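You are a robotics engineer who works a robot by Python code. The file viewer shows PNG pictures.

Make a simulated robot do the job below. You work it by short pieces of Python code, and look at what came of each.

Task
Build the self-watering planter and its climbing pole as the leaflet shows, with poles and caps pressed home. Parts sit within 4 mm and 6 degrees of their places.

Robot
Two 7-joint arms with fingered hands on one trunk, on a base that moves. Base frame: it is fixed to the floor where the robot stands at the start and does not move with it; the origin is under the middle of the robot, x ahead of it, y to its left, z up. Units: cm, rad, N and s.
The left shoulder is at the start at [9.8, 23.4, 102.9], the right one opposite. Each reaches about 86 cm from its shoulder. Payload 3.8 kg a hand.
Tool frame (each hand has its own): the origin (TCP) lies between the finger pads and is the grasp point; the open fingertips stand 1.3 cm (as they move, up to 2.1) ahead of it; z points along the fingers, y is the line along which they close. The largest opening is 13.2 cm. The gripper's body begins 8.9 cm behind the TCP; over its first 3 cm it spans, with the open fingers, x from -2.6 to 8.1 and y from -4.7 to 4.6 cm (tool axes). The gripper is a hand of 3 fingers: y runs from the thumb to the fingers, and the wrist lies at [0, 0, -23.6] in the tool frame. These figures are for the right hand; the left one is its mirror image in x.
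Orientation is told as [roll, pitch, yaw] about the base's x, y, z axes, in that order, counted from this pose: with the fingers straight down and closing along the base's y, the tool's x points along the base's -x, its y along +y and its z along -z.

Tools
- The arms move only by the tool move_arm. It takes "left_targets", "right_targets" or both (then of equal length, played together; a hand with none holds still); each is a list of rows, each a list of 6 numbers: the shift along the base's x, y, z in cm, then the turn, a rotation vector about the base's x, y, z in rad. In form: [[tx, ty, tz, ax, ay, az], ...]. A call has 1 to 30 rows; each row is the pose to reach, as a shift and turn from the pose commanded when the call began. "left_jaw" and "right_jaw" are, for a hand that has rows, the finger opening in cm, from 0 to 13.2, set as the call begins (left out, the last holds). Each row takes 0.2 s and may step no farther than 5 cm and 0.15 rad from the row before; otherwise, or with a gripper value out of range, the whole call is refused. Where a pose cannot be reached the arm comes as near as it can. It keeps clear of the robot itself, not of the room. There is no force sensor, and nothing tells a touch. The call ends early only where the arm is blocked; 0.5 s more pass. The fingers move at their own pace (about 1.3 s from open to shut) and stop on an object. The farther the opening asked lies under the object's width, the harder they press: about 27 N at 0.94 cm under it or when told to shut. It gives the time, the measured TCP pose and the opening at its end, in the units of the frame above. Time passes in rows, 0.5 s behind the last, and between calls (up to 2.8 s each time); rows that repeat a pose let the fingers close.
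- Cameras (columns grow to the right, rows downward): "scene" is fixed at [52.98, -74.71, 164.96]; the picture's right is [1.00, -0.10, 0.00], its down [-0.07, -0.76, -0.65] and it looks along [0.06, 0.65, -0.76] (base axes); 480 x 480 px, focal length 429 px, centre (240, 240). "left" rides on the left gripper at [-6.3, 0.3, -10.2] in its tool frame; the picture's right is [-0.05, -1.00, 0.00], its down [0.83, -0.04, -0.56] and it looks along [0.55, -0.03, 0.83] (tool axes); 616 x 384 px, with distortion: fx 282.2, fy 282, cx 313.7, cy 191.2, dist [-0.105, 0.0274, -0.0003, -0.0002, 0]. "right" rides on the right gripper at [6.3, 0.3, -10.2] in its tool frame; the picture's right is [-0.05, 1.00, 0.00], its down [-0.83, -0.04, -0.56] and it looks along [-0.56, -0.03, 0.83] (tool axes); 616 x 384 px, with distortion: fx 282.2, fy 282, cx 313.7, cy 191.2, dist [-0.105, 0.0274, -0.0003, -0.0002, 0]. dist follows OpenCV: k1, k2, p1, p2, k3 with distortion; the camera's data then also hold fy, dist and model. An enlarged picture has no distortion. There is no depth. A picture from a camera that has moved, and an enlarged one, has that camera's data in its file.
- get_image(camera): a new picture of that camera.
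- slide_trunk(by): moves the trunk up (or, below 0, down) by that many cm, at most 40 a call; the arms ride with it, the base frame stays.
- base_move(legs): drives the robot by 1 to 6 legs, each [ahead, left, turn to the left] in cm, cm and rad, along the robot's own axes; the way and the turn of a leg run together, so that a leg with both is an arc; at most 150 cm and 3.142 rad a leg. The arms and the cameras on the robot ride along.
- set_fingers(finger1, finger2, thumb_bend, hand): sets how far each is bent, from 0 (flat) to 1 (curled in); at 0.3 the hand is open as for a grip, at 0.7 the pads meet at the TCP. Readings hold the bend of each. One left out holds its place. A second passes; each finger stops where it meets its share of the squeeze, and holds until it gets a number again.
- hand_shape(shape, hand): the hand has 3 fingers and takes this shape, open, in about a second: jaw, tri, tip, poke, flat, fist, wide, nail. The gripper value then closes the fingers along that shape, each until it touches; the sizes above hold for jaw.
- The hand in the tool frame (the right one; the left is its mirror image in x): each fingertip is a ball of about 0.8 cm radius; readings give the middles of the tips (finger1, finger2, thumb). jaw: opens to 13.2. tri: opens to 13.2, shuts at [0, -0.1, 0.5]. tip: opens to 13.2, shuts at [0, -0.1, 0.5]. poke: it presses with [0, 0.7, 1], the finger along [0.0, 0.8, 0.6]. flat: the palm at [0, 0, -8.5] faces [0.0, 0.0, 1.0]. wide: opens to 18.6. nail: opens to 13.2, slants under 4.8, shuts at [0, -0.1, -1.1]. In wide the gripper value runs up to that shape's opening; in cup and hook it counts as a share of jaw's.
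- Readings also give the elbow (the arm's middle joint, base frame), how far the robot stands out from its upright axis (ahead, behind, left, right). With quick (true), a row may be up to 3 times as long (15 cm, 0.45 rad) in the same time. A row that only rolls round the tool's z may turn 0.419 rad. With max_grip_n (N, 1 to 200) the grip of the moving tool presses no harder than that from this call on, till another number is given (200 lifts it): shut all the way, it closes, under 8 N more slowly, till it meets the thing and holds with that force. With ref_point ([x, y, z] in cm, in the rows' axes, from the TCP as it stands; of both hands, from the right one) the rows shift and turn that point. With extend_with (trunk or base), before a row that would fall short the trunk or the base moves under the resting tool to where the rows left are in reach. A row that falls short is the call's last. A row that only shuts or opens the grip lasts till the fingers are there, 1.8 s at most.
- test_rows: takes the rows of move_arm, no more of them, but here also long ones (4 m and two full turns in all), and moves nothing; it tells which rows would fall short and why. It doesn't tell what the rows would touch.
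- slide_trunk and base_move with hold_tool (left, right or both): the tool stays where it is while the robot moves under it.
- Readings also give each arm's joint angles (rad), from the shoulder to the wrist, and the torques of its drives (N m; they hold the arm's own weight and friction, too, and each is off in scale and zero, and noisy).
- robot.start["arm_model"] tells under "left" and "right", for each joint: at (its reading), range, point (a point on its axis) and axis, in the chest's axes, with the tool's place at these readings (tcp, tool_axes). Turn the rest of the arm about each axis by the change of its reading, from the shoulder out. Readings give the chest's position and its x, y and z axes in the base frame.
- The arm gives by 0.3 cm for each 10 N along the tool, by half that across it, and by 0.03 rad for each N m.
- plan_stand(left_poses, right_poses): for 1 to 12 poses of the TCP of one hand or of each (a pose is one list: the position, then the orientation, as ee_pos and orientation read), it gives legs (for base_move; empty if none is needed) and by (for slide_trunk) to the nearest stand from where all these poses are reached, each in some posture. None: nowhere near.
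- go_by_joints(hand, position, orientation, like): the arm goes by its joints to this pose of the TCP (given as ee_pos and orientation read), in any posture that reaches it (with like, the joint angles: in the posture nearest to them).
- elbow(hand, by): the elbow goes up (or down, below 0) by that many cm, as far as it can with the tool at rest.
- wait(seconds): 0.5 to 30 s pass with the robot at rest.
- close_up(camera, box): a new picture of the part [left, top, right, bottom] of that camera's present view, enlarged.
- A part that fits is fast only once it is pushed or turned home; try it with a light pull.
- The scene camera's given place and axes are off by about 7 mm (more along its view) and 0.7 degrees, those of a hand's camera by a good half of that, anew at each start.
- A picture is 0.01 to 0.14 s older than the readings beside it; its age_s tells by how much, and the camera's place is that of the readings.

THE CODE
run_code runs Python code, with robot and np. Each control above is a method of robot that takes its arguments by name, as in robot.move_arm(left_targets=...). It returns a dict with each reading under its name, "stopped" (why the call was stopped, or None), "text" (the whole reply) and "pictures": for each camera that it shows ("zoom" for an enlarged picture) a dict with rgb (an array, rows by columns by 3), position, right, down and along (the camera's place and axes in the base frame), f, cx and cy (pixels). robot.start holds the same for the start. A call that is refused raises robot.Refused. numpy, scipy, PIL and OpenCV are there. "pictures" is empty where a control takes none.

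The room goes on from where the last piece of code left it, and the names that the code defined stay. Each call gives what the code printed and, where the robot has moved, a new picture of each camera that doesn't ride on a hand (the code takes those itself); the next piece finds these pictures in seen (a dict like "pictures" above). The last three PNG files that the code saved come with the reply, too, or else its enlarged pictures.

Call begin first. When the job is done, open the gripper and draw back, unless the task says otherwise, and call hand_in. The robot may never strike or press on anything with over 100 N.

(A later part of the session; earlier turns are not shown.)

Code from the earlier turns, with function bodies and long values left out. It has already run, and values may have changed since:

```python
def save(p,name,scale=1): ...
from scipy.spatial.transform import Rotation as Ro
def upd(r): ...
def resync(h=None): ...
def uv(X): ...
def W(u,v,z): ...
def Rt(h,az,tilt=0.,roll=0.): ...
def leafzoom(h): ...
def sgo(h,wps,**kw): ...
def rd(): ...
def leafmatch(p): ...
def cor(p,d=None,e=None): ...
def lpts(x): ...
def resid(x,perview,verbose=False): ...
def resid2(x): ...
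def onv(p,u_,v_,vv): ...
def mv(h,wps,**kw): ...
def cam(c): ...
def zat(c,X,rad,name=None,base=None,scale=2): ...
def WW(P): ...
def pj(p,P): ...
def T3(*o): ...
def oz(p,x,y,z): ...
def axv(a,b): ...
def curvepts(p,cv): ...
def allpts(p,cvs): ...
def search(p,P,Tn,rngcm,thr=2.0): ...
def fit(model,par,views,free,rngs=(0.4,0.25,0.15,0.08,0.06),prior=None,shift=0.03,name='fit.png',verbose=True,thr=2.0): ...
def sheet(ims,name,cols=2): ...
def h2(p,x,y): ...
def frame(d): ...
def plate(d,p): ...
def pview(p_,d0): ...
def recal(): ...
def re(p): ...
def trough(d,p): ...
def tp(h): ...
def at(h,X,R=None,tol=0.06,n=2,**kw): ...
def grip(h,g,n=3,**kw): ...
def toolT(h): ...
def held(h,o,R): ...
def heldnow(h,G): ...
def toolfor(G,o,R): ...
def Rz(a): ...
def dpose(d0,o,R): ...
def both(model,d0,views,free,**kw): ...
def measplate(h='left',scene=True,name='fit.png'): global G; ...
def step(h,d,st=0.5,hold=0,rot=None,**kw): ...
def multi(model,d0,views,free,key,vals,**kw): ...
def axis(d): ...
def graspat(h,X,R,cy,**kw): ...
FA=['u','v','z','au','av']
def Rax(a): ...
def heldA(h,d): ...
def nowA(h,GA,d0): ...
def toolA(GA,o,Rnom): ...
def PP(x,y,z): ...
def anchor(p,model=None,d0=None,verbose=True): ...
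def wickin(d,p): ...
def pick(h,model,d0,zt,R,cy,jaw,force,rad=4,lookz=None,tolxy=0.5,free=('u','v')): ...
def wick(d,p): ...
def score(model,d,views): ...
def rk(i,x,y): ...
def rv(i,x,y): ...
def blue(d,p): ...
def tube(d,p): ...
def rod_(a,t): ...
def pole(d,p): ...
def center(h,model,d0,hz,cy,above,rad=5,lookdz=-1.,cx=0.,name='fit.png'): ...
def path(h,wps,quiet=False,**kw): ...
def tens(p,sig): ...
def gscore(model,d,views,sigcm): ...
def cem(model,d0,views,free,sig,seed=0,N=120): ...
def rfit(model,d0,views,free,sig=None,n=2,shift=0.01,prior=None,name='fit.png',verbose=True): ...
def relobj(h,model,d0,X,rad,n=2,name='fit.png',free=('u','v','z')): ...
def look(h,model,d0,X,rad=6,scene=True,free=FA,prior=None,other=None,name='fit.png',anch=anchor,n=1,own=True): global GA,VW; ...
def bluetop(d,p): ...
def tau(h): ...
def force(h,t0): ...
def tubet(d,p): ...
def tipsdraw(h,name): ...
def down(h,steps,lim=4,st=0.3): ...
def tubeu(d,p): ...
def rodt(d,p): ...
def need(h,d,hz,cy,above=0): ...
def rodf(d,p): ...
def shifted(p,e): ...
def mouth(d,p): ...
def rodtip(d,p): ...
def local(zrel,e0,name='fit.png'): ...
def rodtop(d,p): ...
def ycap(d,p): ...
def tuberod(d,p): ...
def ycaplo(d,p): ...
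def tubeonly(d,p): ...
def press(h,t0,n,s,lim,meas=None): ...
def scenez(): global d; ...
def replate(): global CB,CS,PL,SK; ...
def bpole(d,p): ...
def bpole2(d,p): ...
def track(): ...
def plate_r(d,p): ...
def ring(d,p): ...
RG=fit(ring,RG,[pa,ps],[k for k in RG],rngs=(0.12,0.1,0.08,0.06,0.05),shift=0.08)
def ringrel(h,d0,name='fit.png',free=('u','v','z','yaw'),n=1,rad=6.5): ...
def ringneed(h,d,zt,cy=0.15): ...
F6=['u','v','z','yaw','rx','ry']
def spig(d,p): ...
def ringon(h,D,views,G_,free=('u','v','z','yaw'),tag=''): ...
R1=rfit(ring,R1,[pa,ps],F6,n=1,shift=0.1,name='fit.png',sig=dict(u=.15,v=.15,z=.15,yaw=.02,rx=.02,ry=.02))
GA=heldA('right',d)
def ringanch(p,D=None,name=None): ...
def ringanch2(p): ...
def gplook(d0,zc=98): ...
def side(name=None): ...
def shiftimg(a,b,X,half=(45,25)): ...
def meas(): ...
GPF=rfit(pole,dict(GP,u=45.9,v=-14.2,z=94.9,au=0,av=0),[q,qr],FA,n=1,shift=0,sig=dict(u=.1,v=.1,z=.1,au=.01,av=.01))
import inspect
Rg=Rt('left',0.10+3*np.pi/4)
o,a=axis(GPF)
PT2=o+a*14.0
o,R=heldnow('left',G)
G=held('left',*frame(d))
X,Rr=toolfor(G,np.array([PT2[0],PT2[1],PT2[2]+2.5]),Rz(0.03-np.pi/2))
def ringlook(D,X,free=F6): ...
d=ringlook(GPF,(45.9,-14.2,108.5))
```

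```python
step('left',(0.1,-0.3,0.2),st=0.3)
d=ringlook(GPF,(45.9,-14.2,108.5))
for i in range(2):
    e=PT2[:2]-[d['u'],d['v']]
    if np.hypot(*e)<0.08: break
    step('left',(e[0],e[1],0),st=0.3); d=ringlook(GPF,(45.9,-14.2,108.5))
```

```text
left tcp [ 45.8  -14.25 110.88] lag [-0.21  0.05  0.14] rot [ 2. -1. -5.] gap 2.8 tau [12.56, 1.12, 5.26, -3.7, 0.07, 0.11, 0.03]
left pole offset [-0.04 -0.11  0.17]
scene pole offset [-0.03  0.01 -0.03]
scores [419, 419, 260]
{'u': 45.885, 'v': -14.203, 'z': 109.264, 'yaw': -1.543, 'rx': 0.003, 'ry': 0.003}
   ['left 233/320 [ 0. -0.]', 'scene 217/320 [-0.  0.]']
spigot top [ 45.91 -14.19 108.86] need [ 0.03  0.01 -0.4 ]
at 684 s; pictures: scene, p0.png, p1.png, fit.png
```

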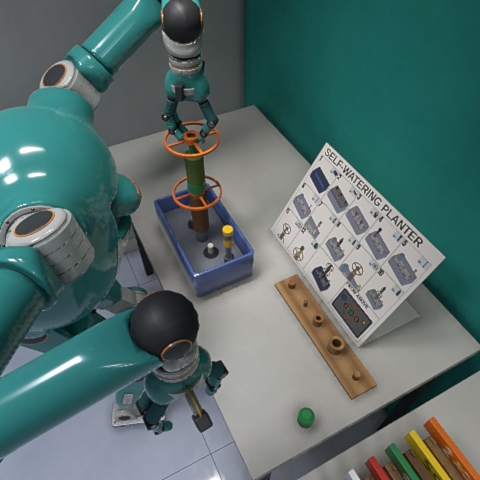

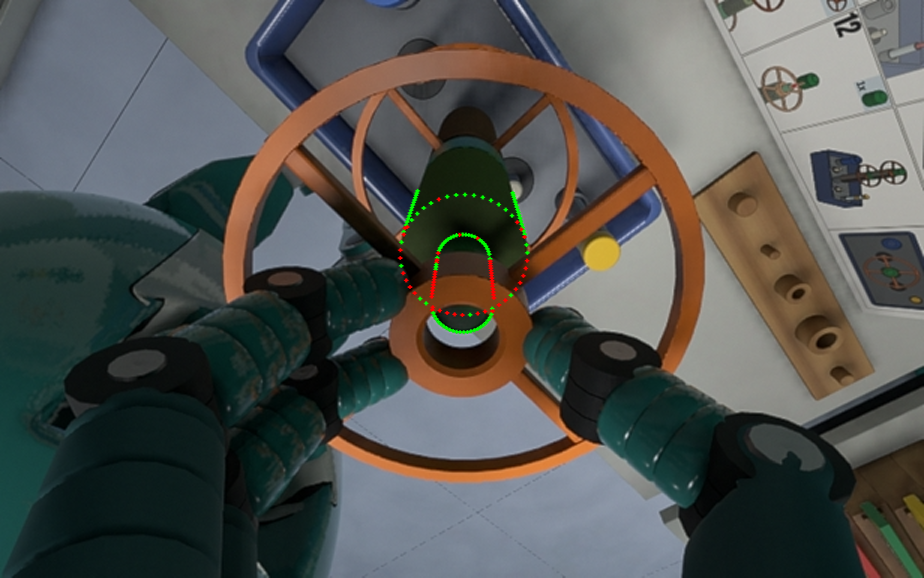

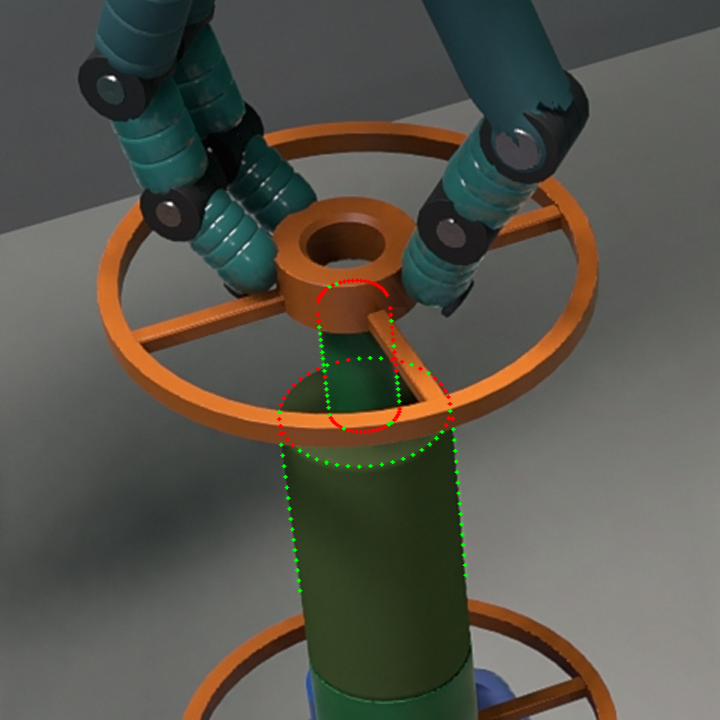

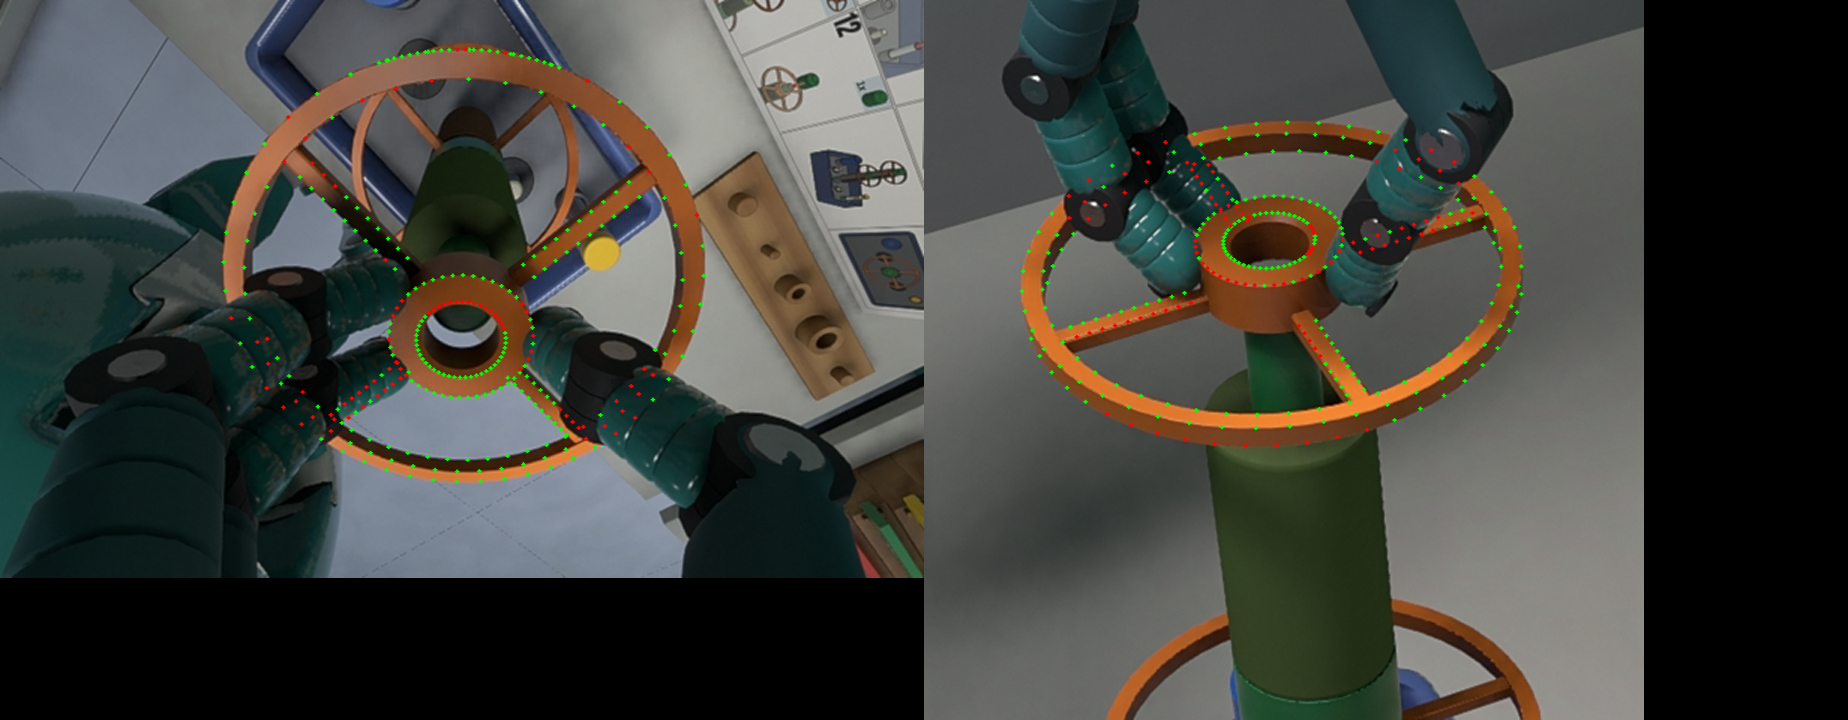

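```python
tot,t0=down('left',[0.3,0.25,0.25,0.3,0.4],lim=2.5)
d=ringlook(GPF,(45.9,-14.2,107.5))
```

```text
down 0.30 tcp [ 45.8  -14.27 110.59] F [-0.1 -0.2 -0.7] gap 2.8
down 0.55 tcp [ 45.74 -14.29 110.28] F [ 0.2  0.  -0.8] gap 2.8
down 0.80 tcp [ 45.82 -14.3  110.07] F [ 0.1  0.1 -0.4] gap 2.8
down 1.10 tcp [ 45.73 -14.28 109.79] F [ 0.4  0.2 -0.9] gap 2.8
down 1.50 tcp [ 45.73 -14.24 109.45] F [ 0.5 -0.  -1. ] gap 2.8
left pole offset [-0.16 -0.11  0.1 ]
scene pole offset [-0.03  0.04  0.03]
scores [400, 400, 207]
{'u': 45.866, 'v': -14.197, 'z': 107.673, 'yaw': -1.544, 'rx': 0.023, 'ry': -0.004}
   ['left 219/320 [-0.  0.]', 'scene 204/320 [0. 0.]']
spigot top [ 45.91 -14.19 108.86] need [0.05 0.   1.19]
at 690 s; pictures: scene, p0.png, p1.png, fit.png
```

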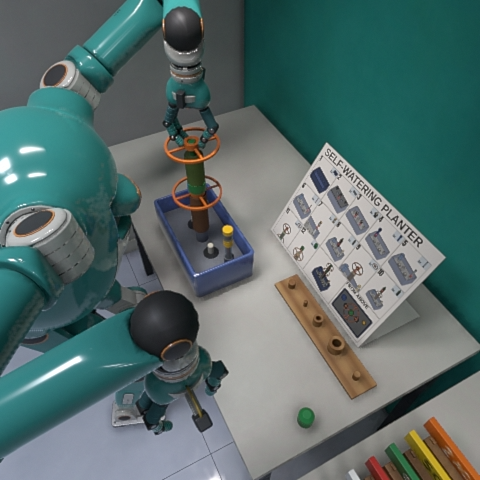

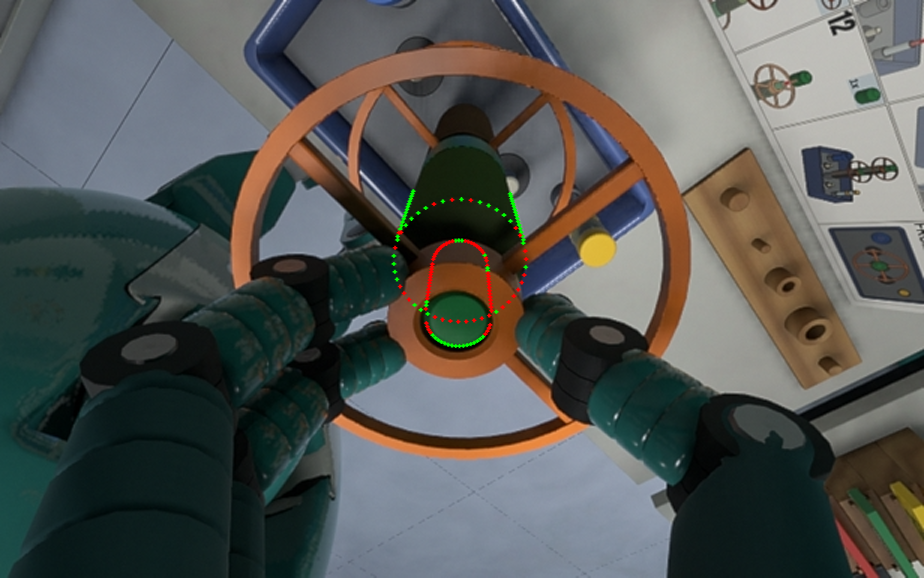

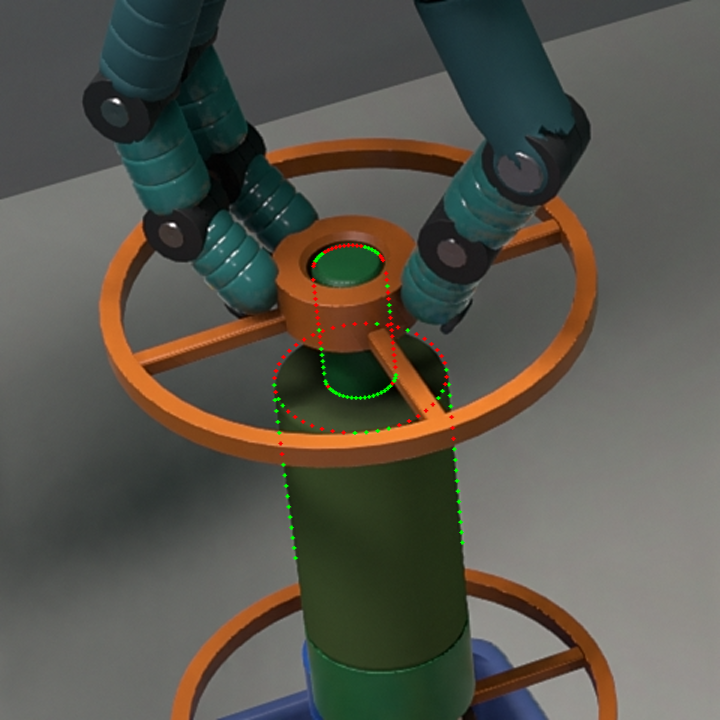

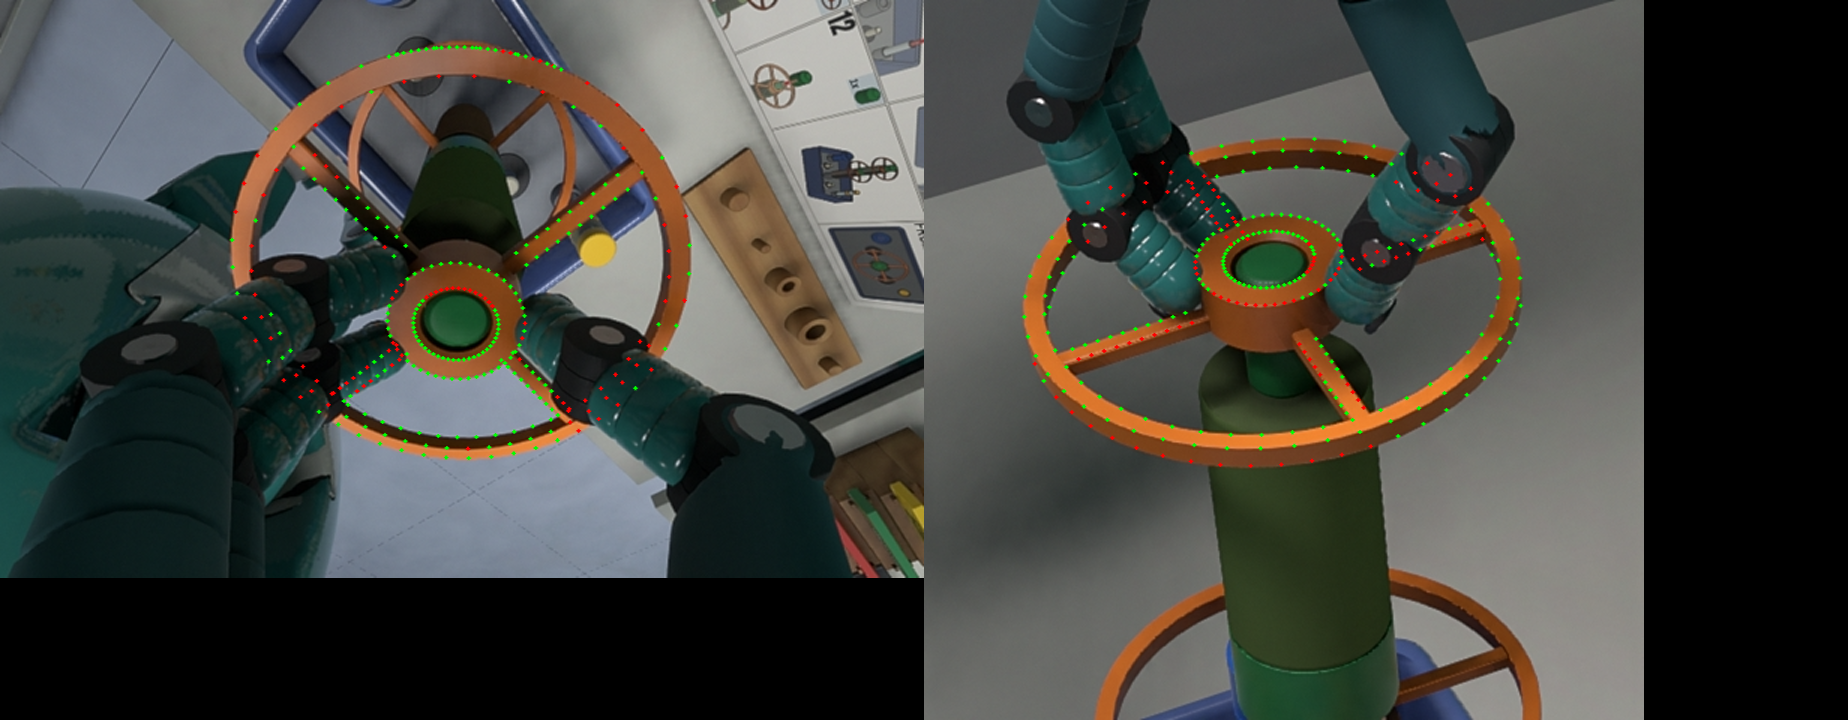

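```python
step('left',(0.04,0,0),st=0.3)
tot,t0=down('left',[0.5,0.5,0.5,0.35,0.2,0.15,0.15,0.15,0.15,0.15],lim=3)
d=ringlook(GPF,(45.9,-14.2,106))
```

```text
left tcp [ 45.73 -14.24 109.45] lag [-0.32  0.06  0.21] rot [ 2. -1. -5.] gap 2.8 tau [12.52, 1.46, 5.34, -3.94, 0.1, 0.02, 0.0]
down 0.50 tcp [ 45.85 -14.31 108.74] F [-0.1 -0.3 -0.5] gap 2.8
down 1.00 tcp [ 45.74 -14.21 108.32] F [ 0.7 -0.5 -0.1] gap 2.8
down 1.50 tcp [ 45.79 -14.29 107.81] F [ 0.1 -0.2 -0.6] gap 2.8
down 1.85 tcp [ 45.67 -14.28 107.47] F [ 1.2 -0.9 -0.2] gap 2.79
down 2.05 tcp [ 45.7  -14.19 107.22] F [ 1.  -0.3 -0. ] gap 2.79
down 2.20 tcp [ 45.56 -14.09 107.05] F [ 1.2 -0.6  0.4] gap 2.79
down 2.35 tcp [ 45.69 -14.29 107.07] F [ 1.1 -0.4  3. ] gap 2.8
down 2.50 tcp [ 45.68 -14.3  107.03] F [0.4 0.1 6. ] gap 2.82
left pole offset [-0.1  -0.09  0.14]
scene pole offset [-0.04  0.07  0.06]
scores [320, 320, 183]
{'u': 45.84, 'v': -14.217, 'z': 105.329, 'yaw': -1.539, 'rx': 0.005, 'ry': -0.004}
   ['left 141/320 [-0.  0.]', 'scene 186/320 [0. 0.]']
spigot top [ 45.91 -14.19 108.86] need [0.07 0.02 3.53]
at 702 s; pictures: scene, p0.png, p1.png, fit.png
```

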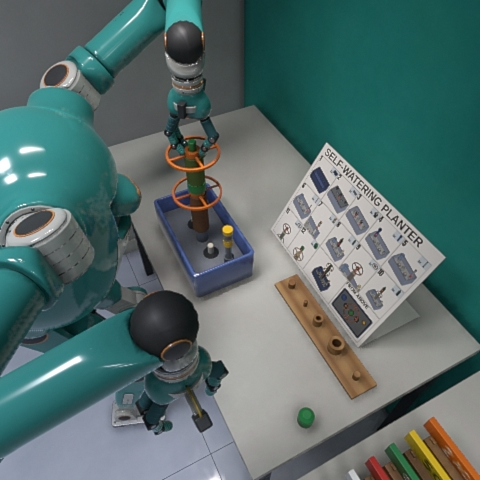

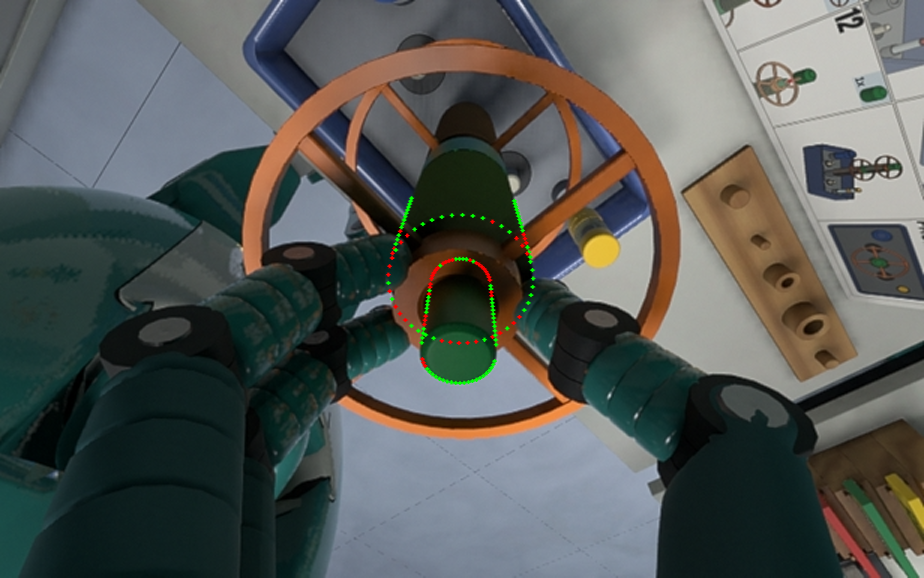

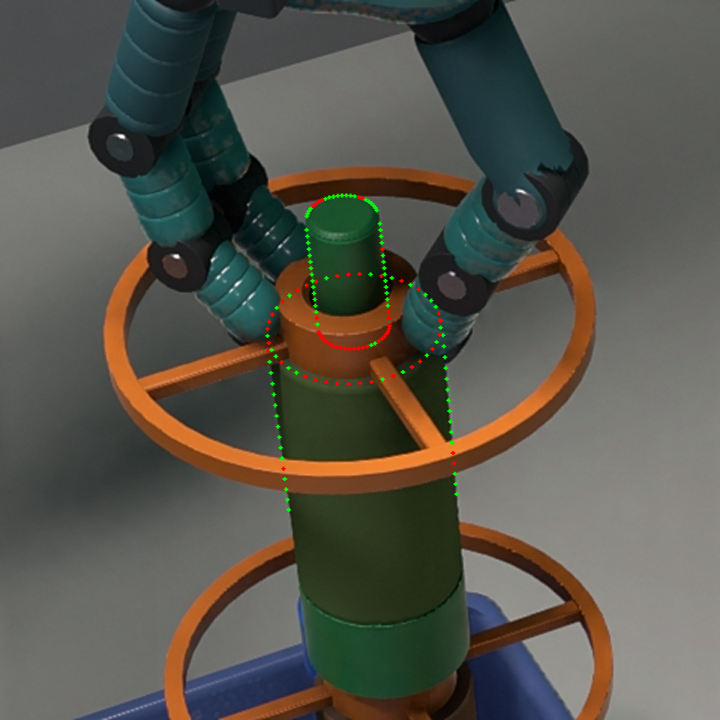

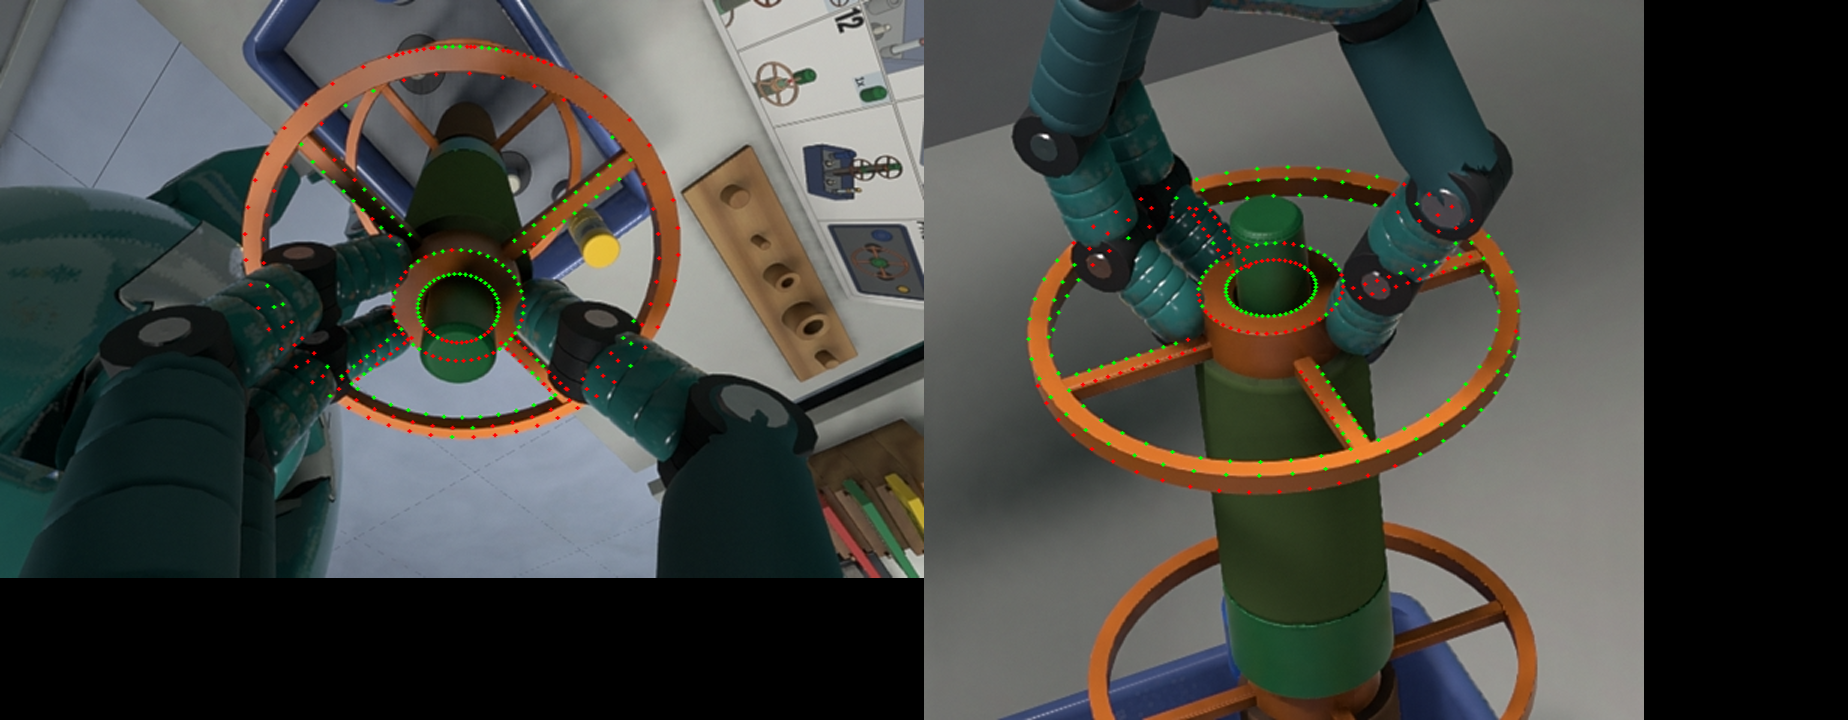

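```python
step('left',(0.04,0,0.2),st=0.2)
grip('left',4.6,n=6)
step('left',(0,0,1.2),st=0.3)
step('left',(0,0,5),st=0.8)
pa=zat('left',(45.9,-14.2,106),7.5); ps=zat('scene',(45.9,-14.2,101),13)
R2F=rfit(ring,dict(d,yaw=0.03,rx=0,ry=0,z=105.45),[pa,ps],F6,n=1,shift=0.1,name='fit.png',sig=dict(u=.15,v=.15,z=.15,yaw=.02,rx=.02,ry=.02))
R1b=rfit(ring,R1,[ps],['u','v','yaw'],n=1,shift=0,name='p0.png',sig=dict(u=.15,v=.15,yaw=.02))
```

```text
left tcp [ 45.69 -14.25 107.04] lag [-0.4   0.05  0.1 ] rot [ 4. -0. -3.] gap 2.82 tau [11.85, 1.78, 4.48, -2.59, 0.15, 0.25, 0.03]
gap 4.68 tips [[-1.21, 3.07, 0.56], [1.2, 3.03, 0.45], [0.01, -3.17, 0.51]] tcp [ 45.76 -14.22 106.97] 
left tcp [ 45.81 -14.07 108.34] lag [-0.28  0.23  0.2 ] rot [ 3. -2. -3.] gap 4.68 tau [12.52, 0.87, 5.24, -3.68, 0.1, 0.06, 0.07]
left tcp [ 45.79 -14.28 113.16] lag [-0.3   0.02  0.02] rot [ 3. -2. -4.] gap 4.68 tau [12.68, 1.12, 4.93, -3.93, 0.13, 0.13, 0.05]
scores [344, 342]
{'u': 45.783, 'v': -14.252, 'z': 105.442, 'yaw': 0.033, 'rx': 0.0, 'ry': 0.0}
   ['left 268/320 [ 0.03 -0.03]', 'scene 232/320 [-0.01 -0.03]']
scores [138, 138]
{'u': 45.799, 'v': -14.187, 'yaw': 0.029}
   ['scene 148/320 [-0. -0.]']
at 709 s; pictures: scene, fit.png, p0.png
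```

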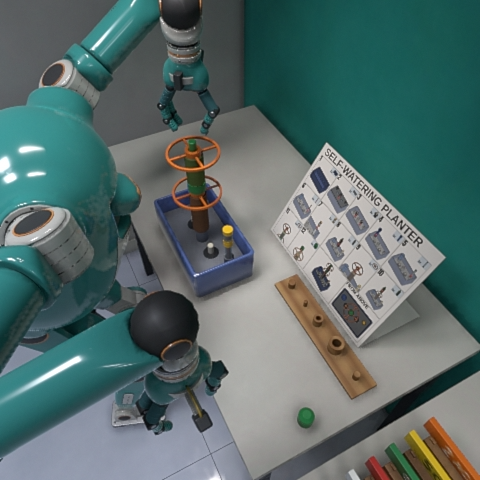

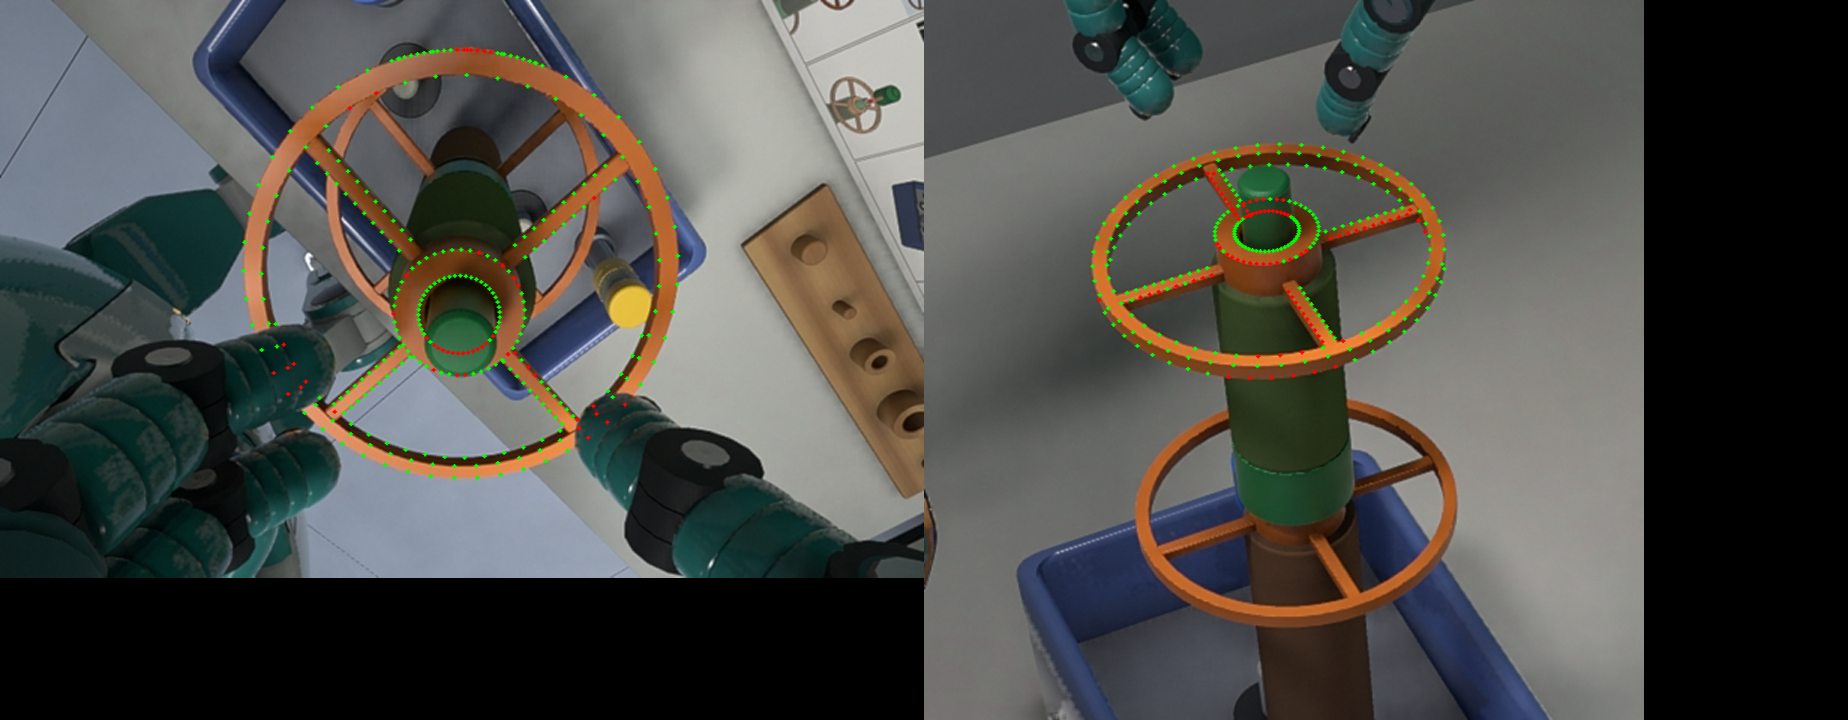

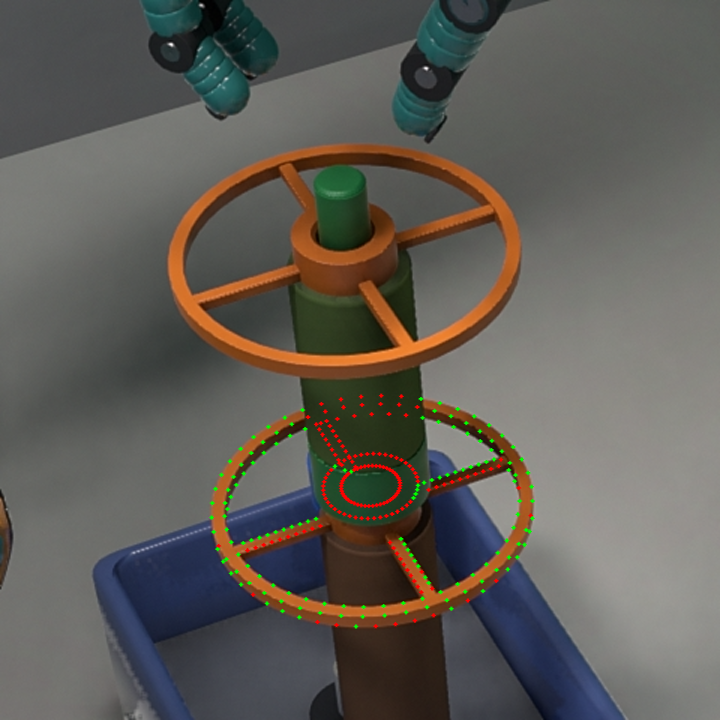

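```python
step('left',(0,0,1.5),st=1)
at('left',(63,5,112),Rt('left',0.7),n=0)
r=upd(robot.base_move(legs=[[0,0,0.245],[-6,-2,0]])); resync(); print(r['robot x, y, heading'] if 'robot x, y, heading' in r else r['text'], tp('left'),tp('right'),uv(r['left_elbow']))
at('right',(47.5,-66,88),Rt('right',-np.pi/2),n=0,jaw=5.4)
pr=zat('right',(47.5,-67,73.5),6); ps=zat('scene',(47.5,-67,73.5),6); save(pr,'a.png',2); save(ps,'b.png',2)
```

```text
left tcp [ 45.79 -14.16 114.65] lag [-0.3   0.14  0.01] rot [ 3. -2. -4.] gap 4.68 tau [12.55, 0.36, 5.19, -3.81, 0.11, 0.08, 0.04]
left at [ 63.12   5.09 112.25] rot err [1. 3. 5.] gap 4.68 elbow [ 48.19  28.82 125.05] q [ 2.13  1.49 -1.2   1.77 -1.14  1.91  0.24]
[11.48, -11.23, 0.347] [ 51.16  14.72 112.4 ] [ 31.61 -62.15 102.4 ] [ 31.28  33.99 125.16]
right at [ 47.65 -65.86  87.93] rot err [-1.  3. -2.] gap 5.41 elbow [ 19.39 -68.79 121.27] q [ 1.89  1.89 -1.81  1.77 -1.34  1.23  0.21]
at 718 s; pictures: scene, a.png, b.png
```

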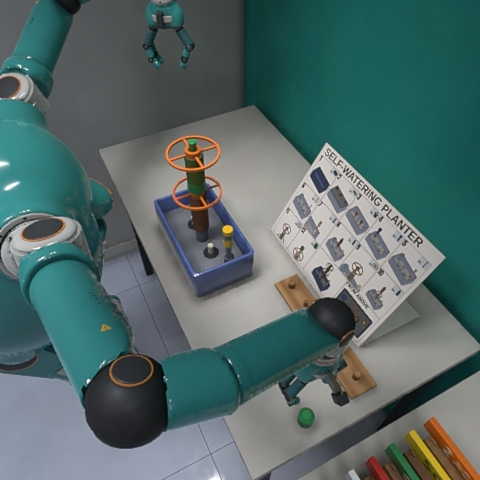

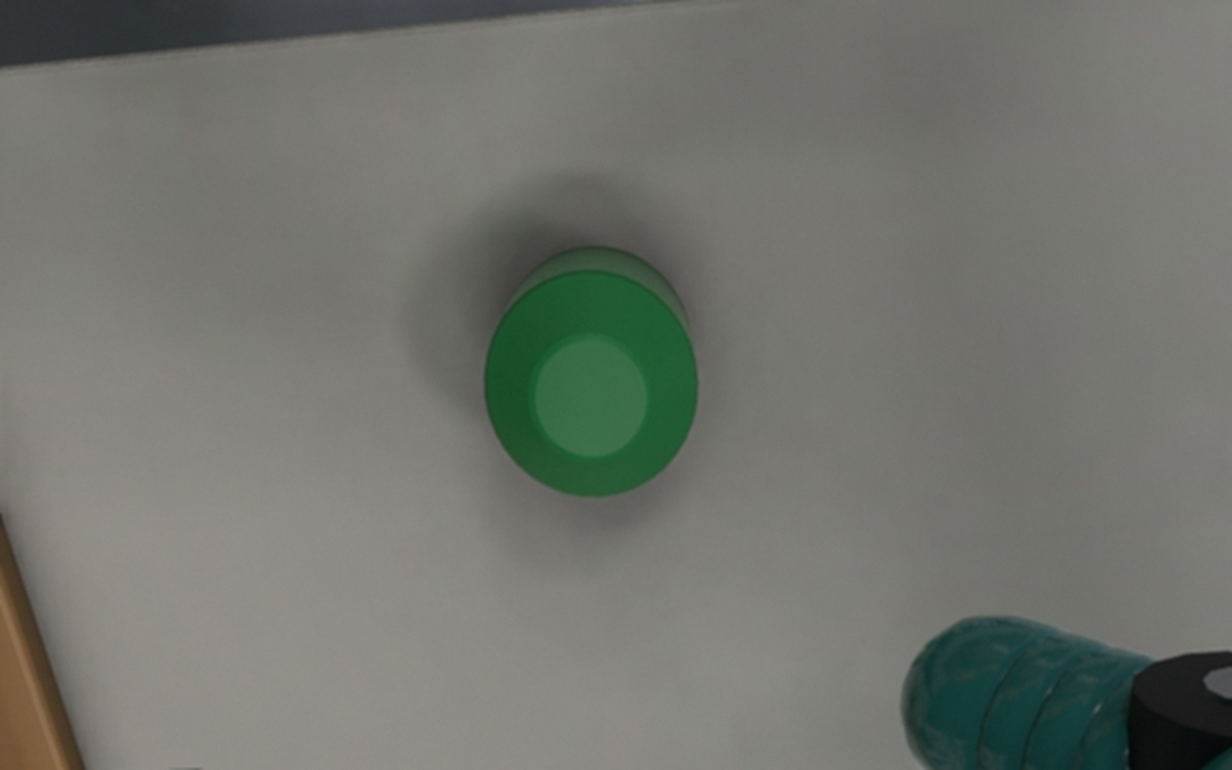

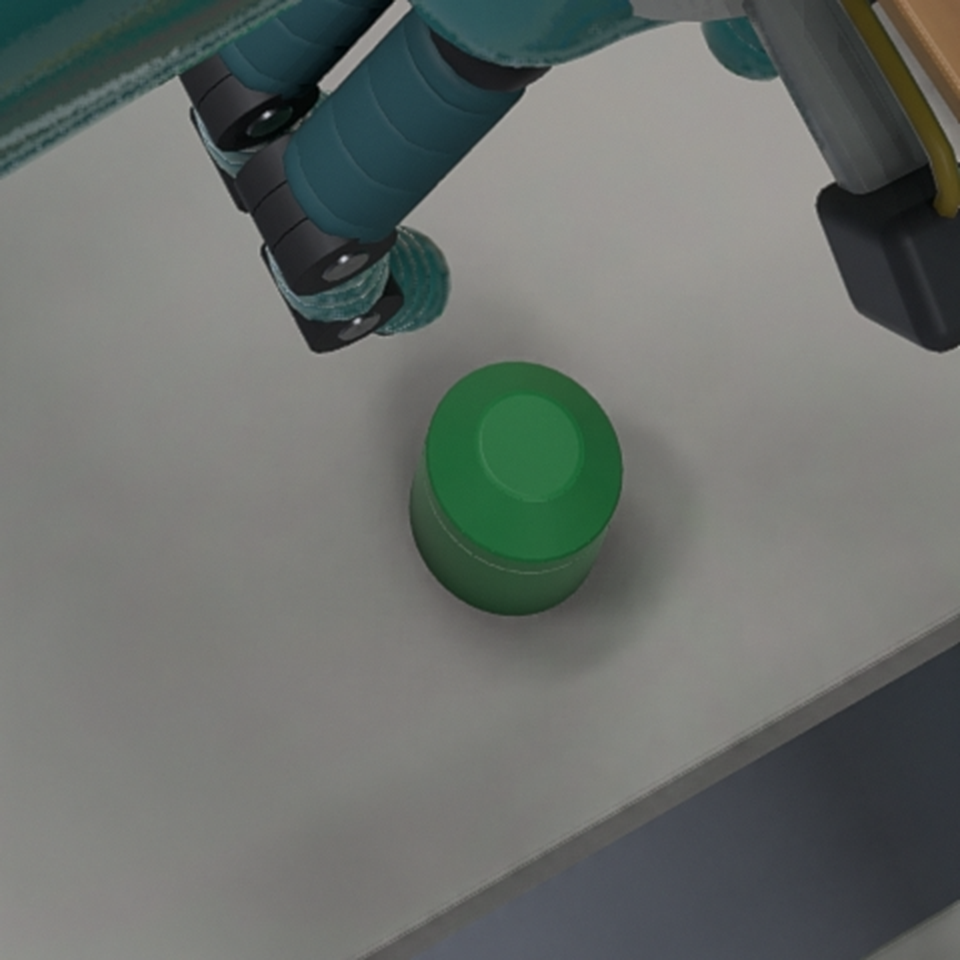

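```python
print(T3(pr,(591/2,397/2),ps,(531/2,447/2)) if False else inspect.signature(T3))
for zz in (75,75.5,76,76.5): print(zz,oz(pr,591/2,397/2,zz),oz(ps,531/2,447/2,zz))
def gcap(d,p):
    o,a=axis(d)
    return [('c',o+a*0.04,a,d['r0'],'front'),('s',o+a*0.1,o+a*(d['h1']-0.1),d['r0']),('c',o+a*d['h1'],a,d['r0'],'full'),('c',o+a*d['h2'],a,d['r2'],'full')]
x=oz(pr,591/2,397/2,75.8)
GC=dict(u=x[0],v=x[1],z=72.0,r0=1.85,h1=2.9,r2=0.95,h2=3.8,au=0,av=0)
GC=fit(gcap,GC,[pr,ps],['u','v','r0','h1','r2','h2'],rngs=(0.5,0.3,0.2,0.12,0.08,0.06),shift=0.15)
```

```text
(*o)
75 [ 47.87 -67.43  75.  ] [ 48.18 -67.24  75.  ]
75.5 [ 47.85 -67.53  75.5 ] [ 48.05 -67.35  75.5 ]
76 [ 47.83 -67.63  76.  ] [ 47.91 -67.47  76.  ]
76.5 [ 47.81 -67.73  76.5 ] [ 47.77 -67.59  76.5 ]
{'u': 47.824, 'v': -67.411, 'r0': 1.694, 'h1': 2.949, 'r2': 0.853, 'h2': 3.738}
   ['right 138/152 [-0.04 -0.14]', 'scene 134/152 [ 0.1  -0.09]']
at 718 s; pictures: fit.png
```

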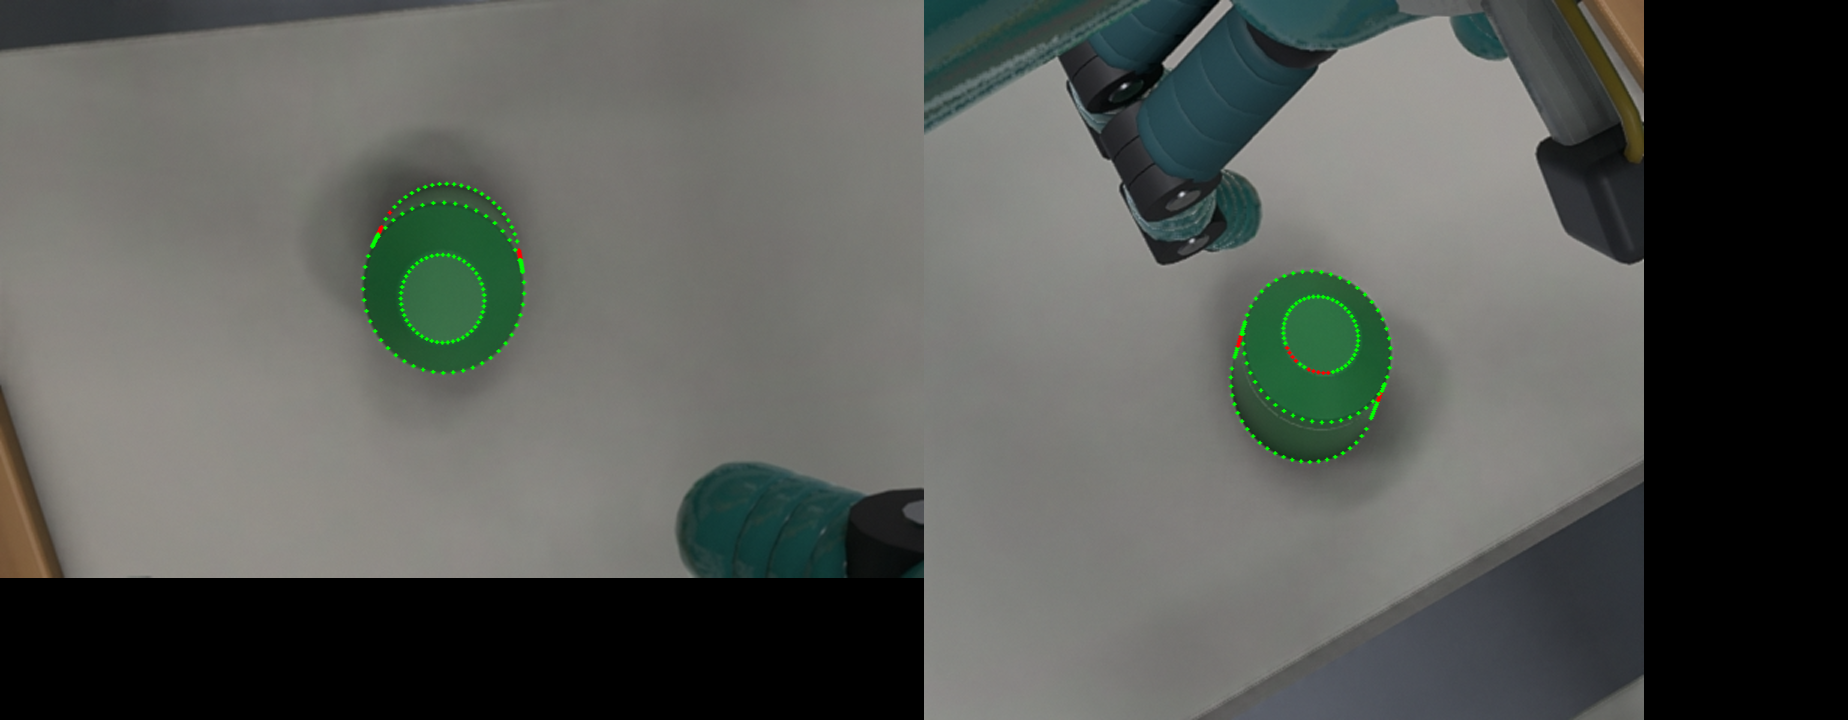

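```python
Rp=Rt('right',-np.pi/2)
at('right',(GC['u']+0.2,GC['v'],79),Rp,n=0,jaw=5.4)
d,e=center('right',gcap,GC,2.3,0.2,2.0,rad=5,lookdz=0)
step('right',e,st=0.7)
d,e=center('right',gcap,d,2.3,0.2,0,rad=5,lookdz=0)
step('right',e,st=0.5)
d,e=center('right',gcap,d,2.3,0.2,0,rad=5,lookdz=0)
```

```text
right at [ 47.97 -67.3   78.97] rot err [-1.  3. -2.] gap 5.44 elbow [ 23.22 -68.49 119.41] q [ 1.79  1.76 -2.    1.67 -1.32  0.95  0.16]
scores [127, 127, 127]
{'u': 47.842, 'v': -67.549, 'z': 71.795}
   ['right 129/152 [-0. -0.]']
need [ 0.07 -0.25 -2.88]
right tcp [ 47.9  -67.78  76.03] lag [-0.19 -0.12 -0.09] rot [-1.  3. -2.] gap 5.44 tau [8.71, 5.32, 4.8, -1.91, -0.03, 0.08, 0.08]
scores [135, 135, 134]
{'u': 47.834, 'v': -67.424, 'z': 71.96}
   ['right 143/152 [-0. -0.]']
need [ 0.13  0.36 -1.77]
right tcp [ 47.95 -67.46  74.4 ] lag [-0.27 -0.16  0.05] rot [-1.  3. -2.] gap 5.44 tau [9.21, 5.57, 5.17, -1.82, 0.03, 0.08, 0.0]
scores [132, 132, 128]
{'u': 47.82, 'v': -67.595, 'z': 71.847}
   ['right 144/152 [-0. -0.]']
need [ 0.07 -0.13 -0.25]
at 723 s; pictures: scene, fit.png
```

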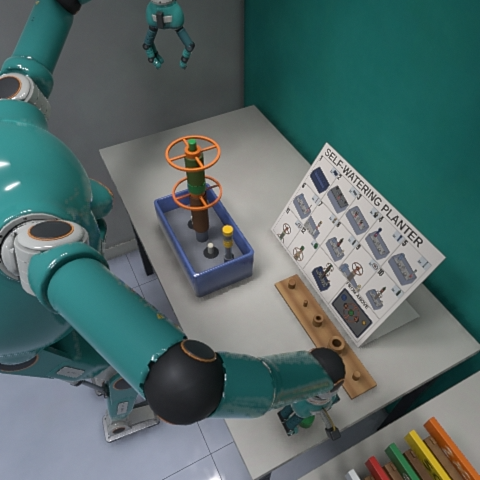

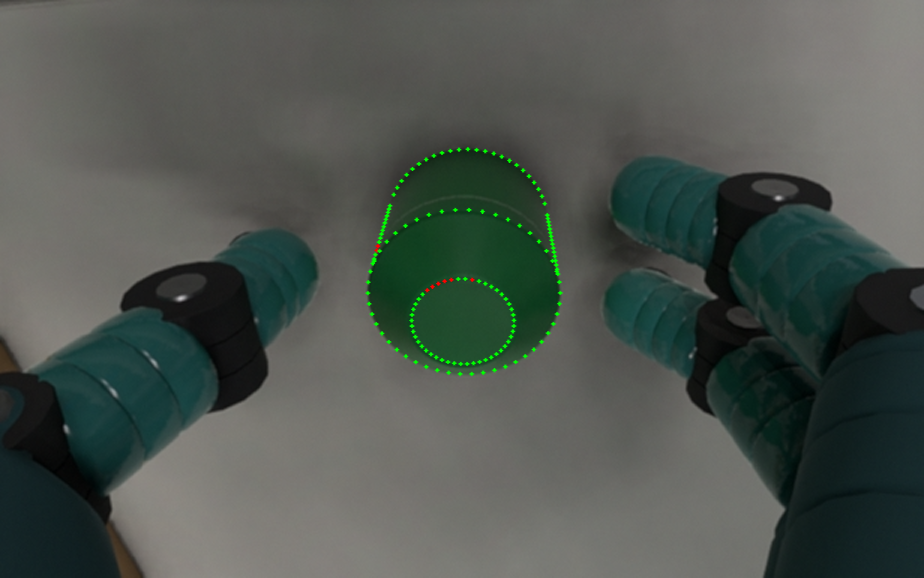

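```python
step('right',(0.05,-0.08,-0.15),st=0.3)
d,e=center('right',gcap,d,2.3,0.2,0,rad=5,lookdz=0)
t0=tau('right')
grip('right',0,n=10,max_grip_n=4); print(force('right',t0))
grip('right',0,n=5,max_grip_n=22); print(force('right',t0))
def caprel(d0):
    global GA
    z=zat('right',(d0['u'],d0['v'],d0['z']+2.3),5)
    d=rfit(gcap,d0,[z],FA,n=2,shift=0,sig=dict(u=.1,v=.1,z=.1,au=.03,av=.03)); GA=heldA('right',d); print(GA); return d
d=caprel(d)
step('right',(0,0,2),st=0.4); step('right',(0,0,5),st=1)
d=caprel(nowA('right',GA,d))
```

```text
right tcp [ 48.18 -67.5   74.36] lag [-0.09 -0.12  0.16] rot [-1.  3. -2.] gap 5.44 tau [8.62, 5.28, 4.79, -1.79, 0.0, 0.08, 0.02]
scores [133, 133, 56]
{'u': 47.92, 'v': -67.35, 'z': 71.94}
   ['right 141/152 [-0. -0.]']
need [-0.06  0.15 -0.12]
gap 2.77 tips [[1.26, 2.01, 0.49], [-1.29, 2.15, 0.41], [0.0, -2.38, 0.39]] tcp [ 48.18 -67.5   74.36] 
[ 0.  -0.1 -0.6]
gap 2.62 tips [[1.22, 1.82, 0.52], [-1.26, 2.02, 0.46], [-0.06, -2.2, 0.29]] tcp [ 48.18 -67.5   74.35] 
[-0.1  0.1  0.3]
scores [119, 119, 119]
{'u': 48.062, 'v': -67.336, 'z': 72.033, 'au': -0.025, 'av': 0.007}
   ['right 126/152 [ 0. -0.]']
(array([-0.17,  0.12,  2.32]), array([-0.01,  0.03, -1.  ]))
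right tcp [ 48.21 -67.46  76.37] lag [-0.07 -0.08  0.17] rot [-1.  3. -2.] gap 2.62 tau [7.9, 4.29, 5.2, -2.11, -0.02, 0.08, 0.01]
right tcp [ 48.24 -67.7   81.42] lag [-0.04 -0.32  0.22] rot [-1.  3. -2.] gap 2.62 tau [7.61, 3.59, 5.66, -1.69, 0.02, 0.01, 0.02]
scores [116, 116, 116]
{'u': 48.066, 'v': -67.687, 'z': 79.04, 'au': -0.025, 'av': 0.003}
   ['right 126/152 [0. 0.]']
(array([-0.01,  0.17,  2.38]), array([-0.  ,  0.03, -1.  ]))
at 733 s; pictures: scene, fit.png
```

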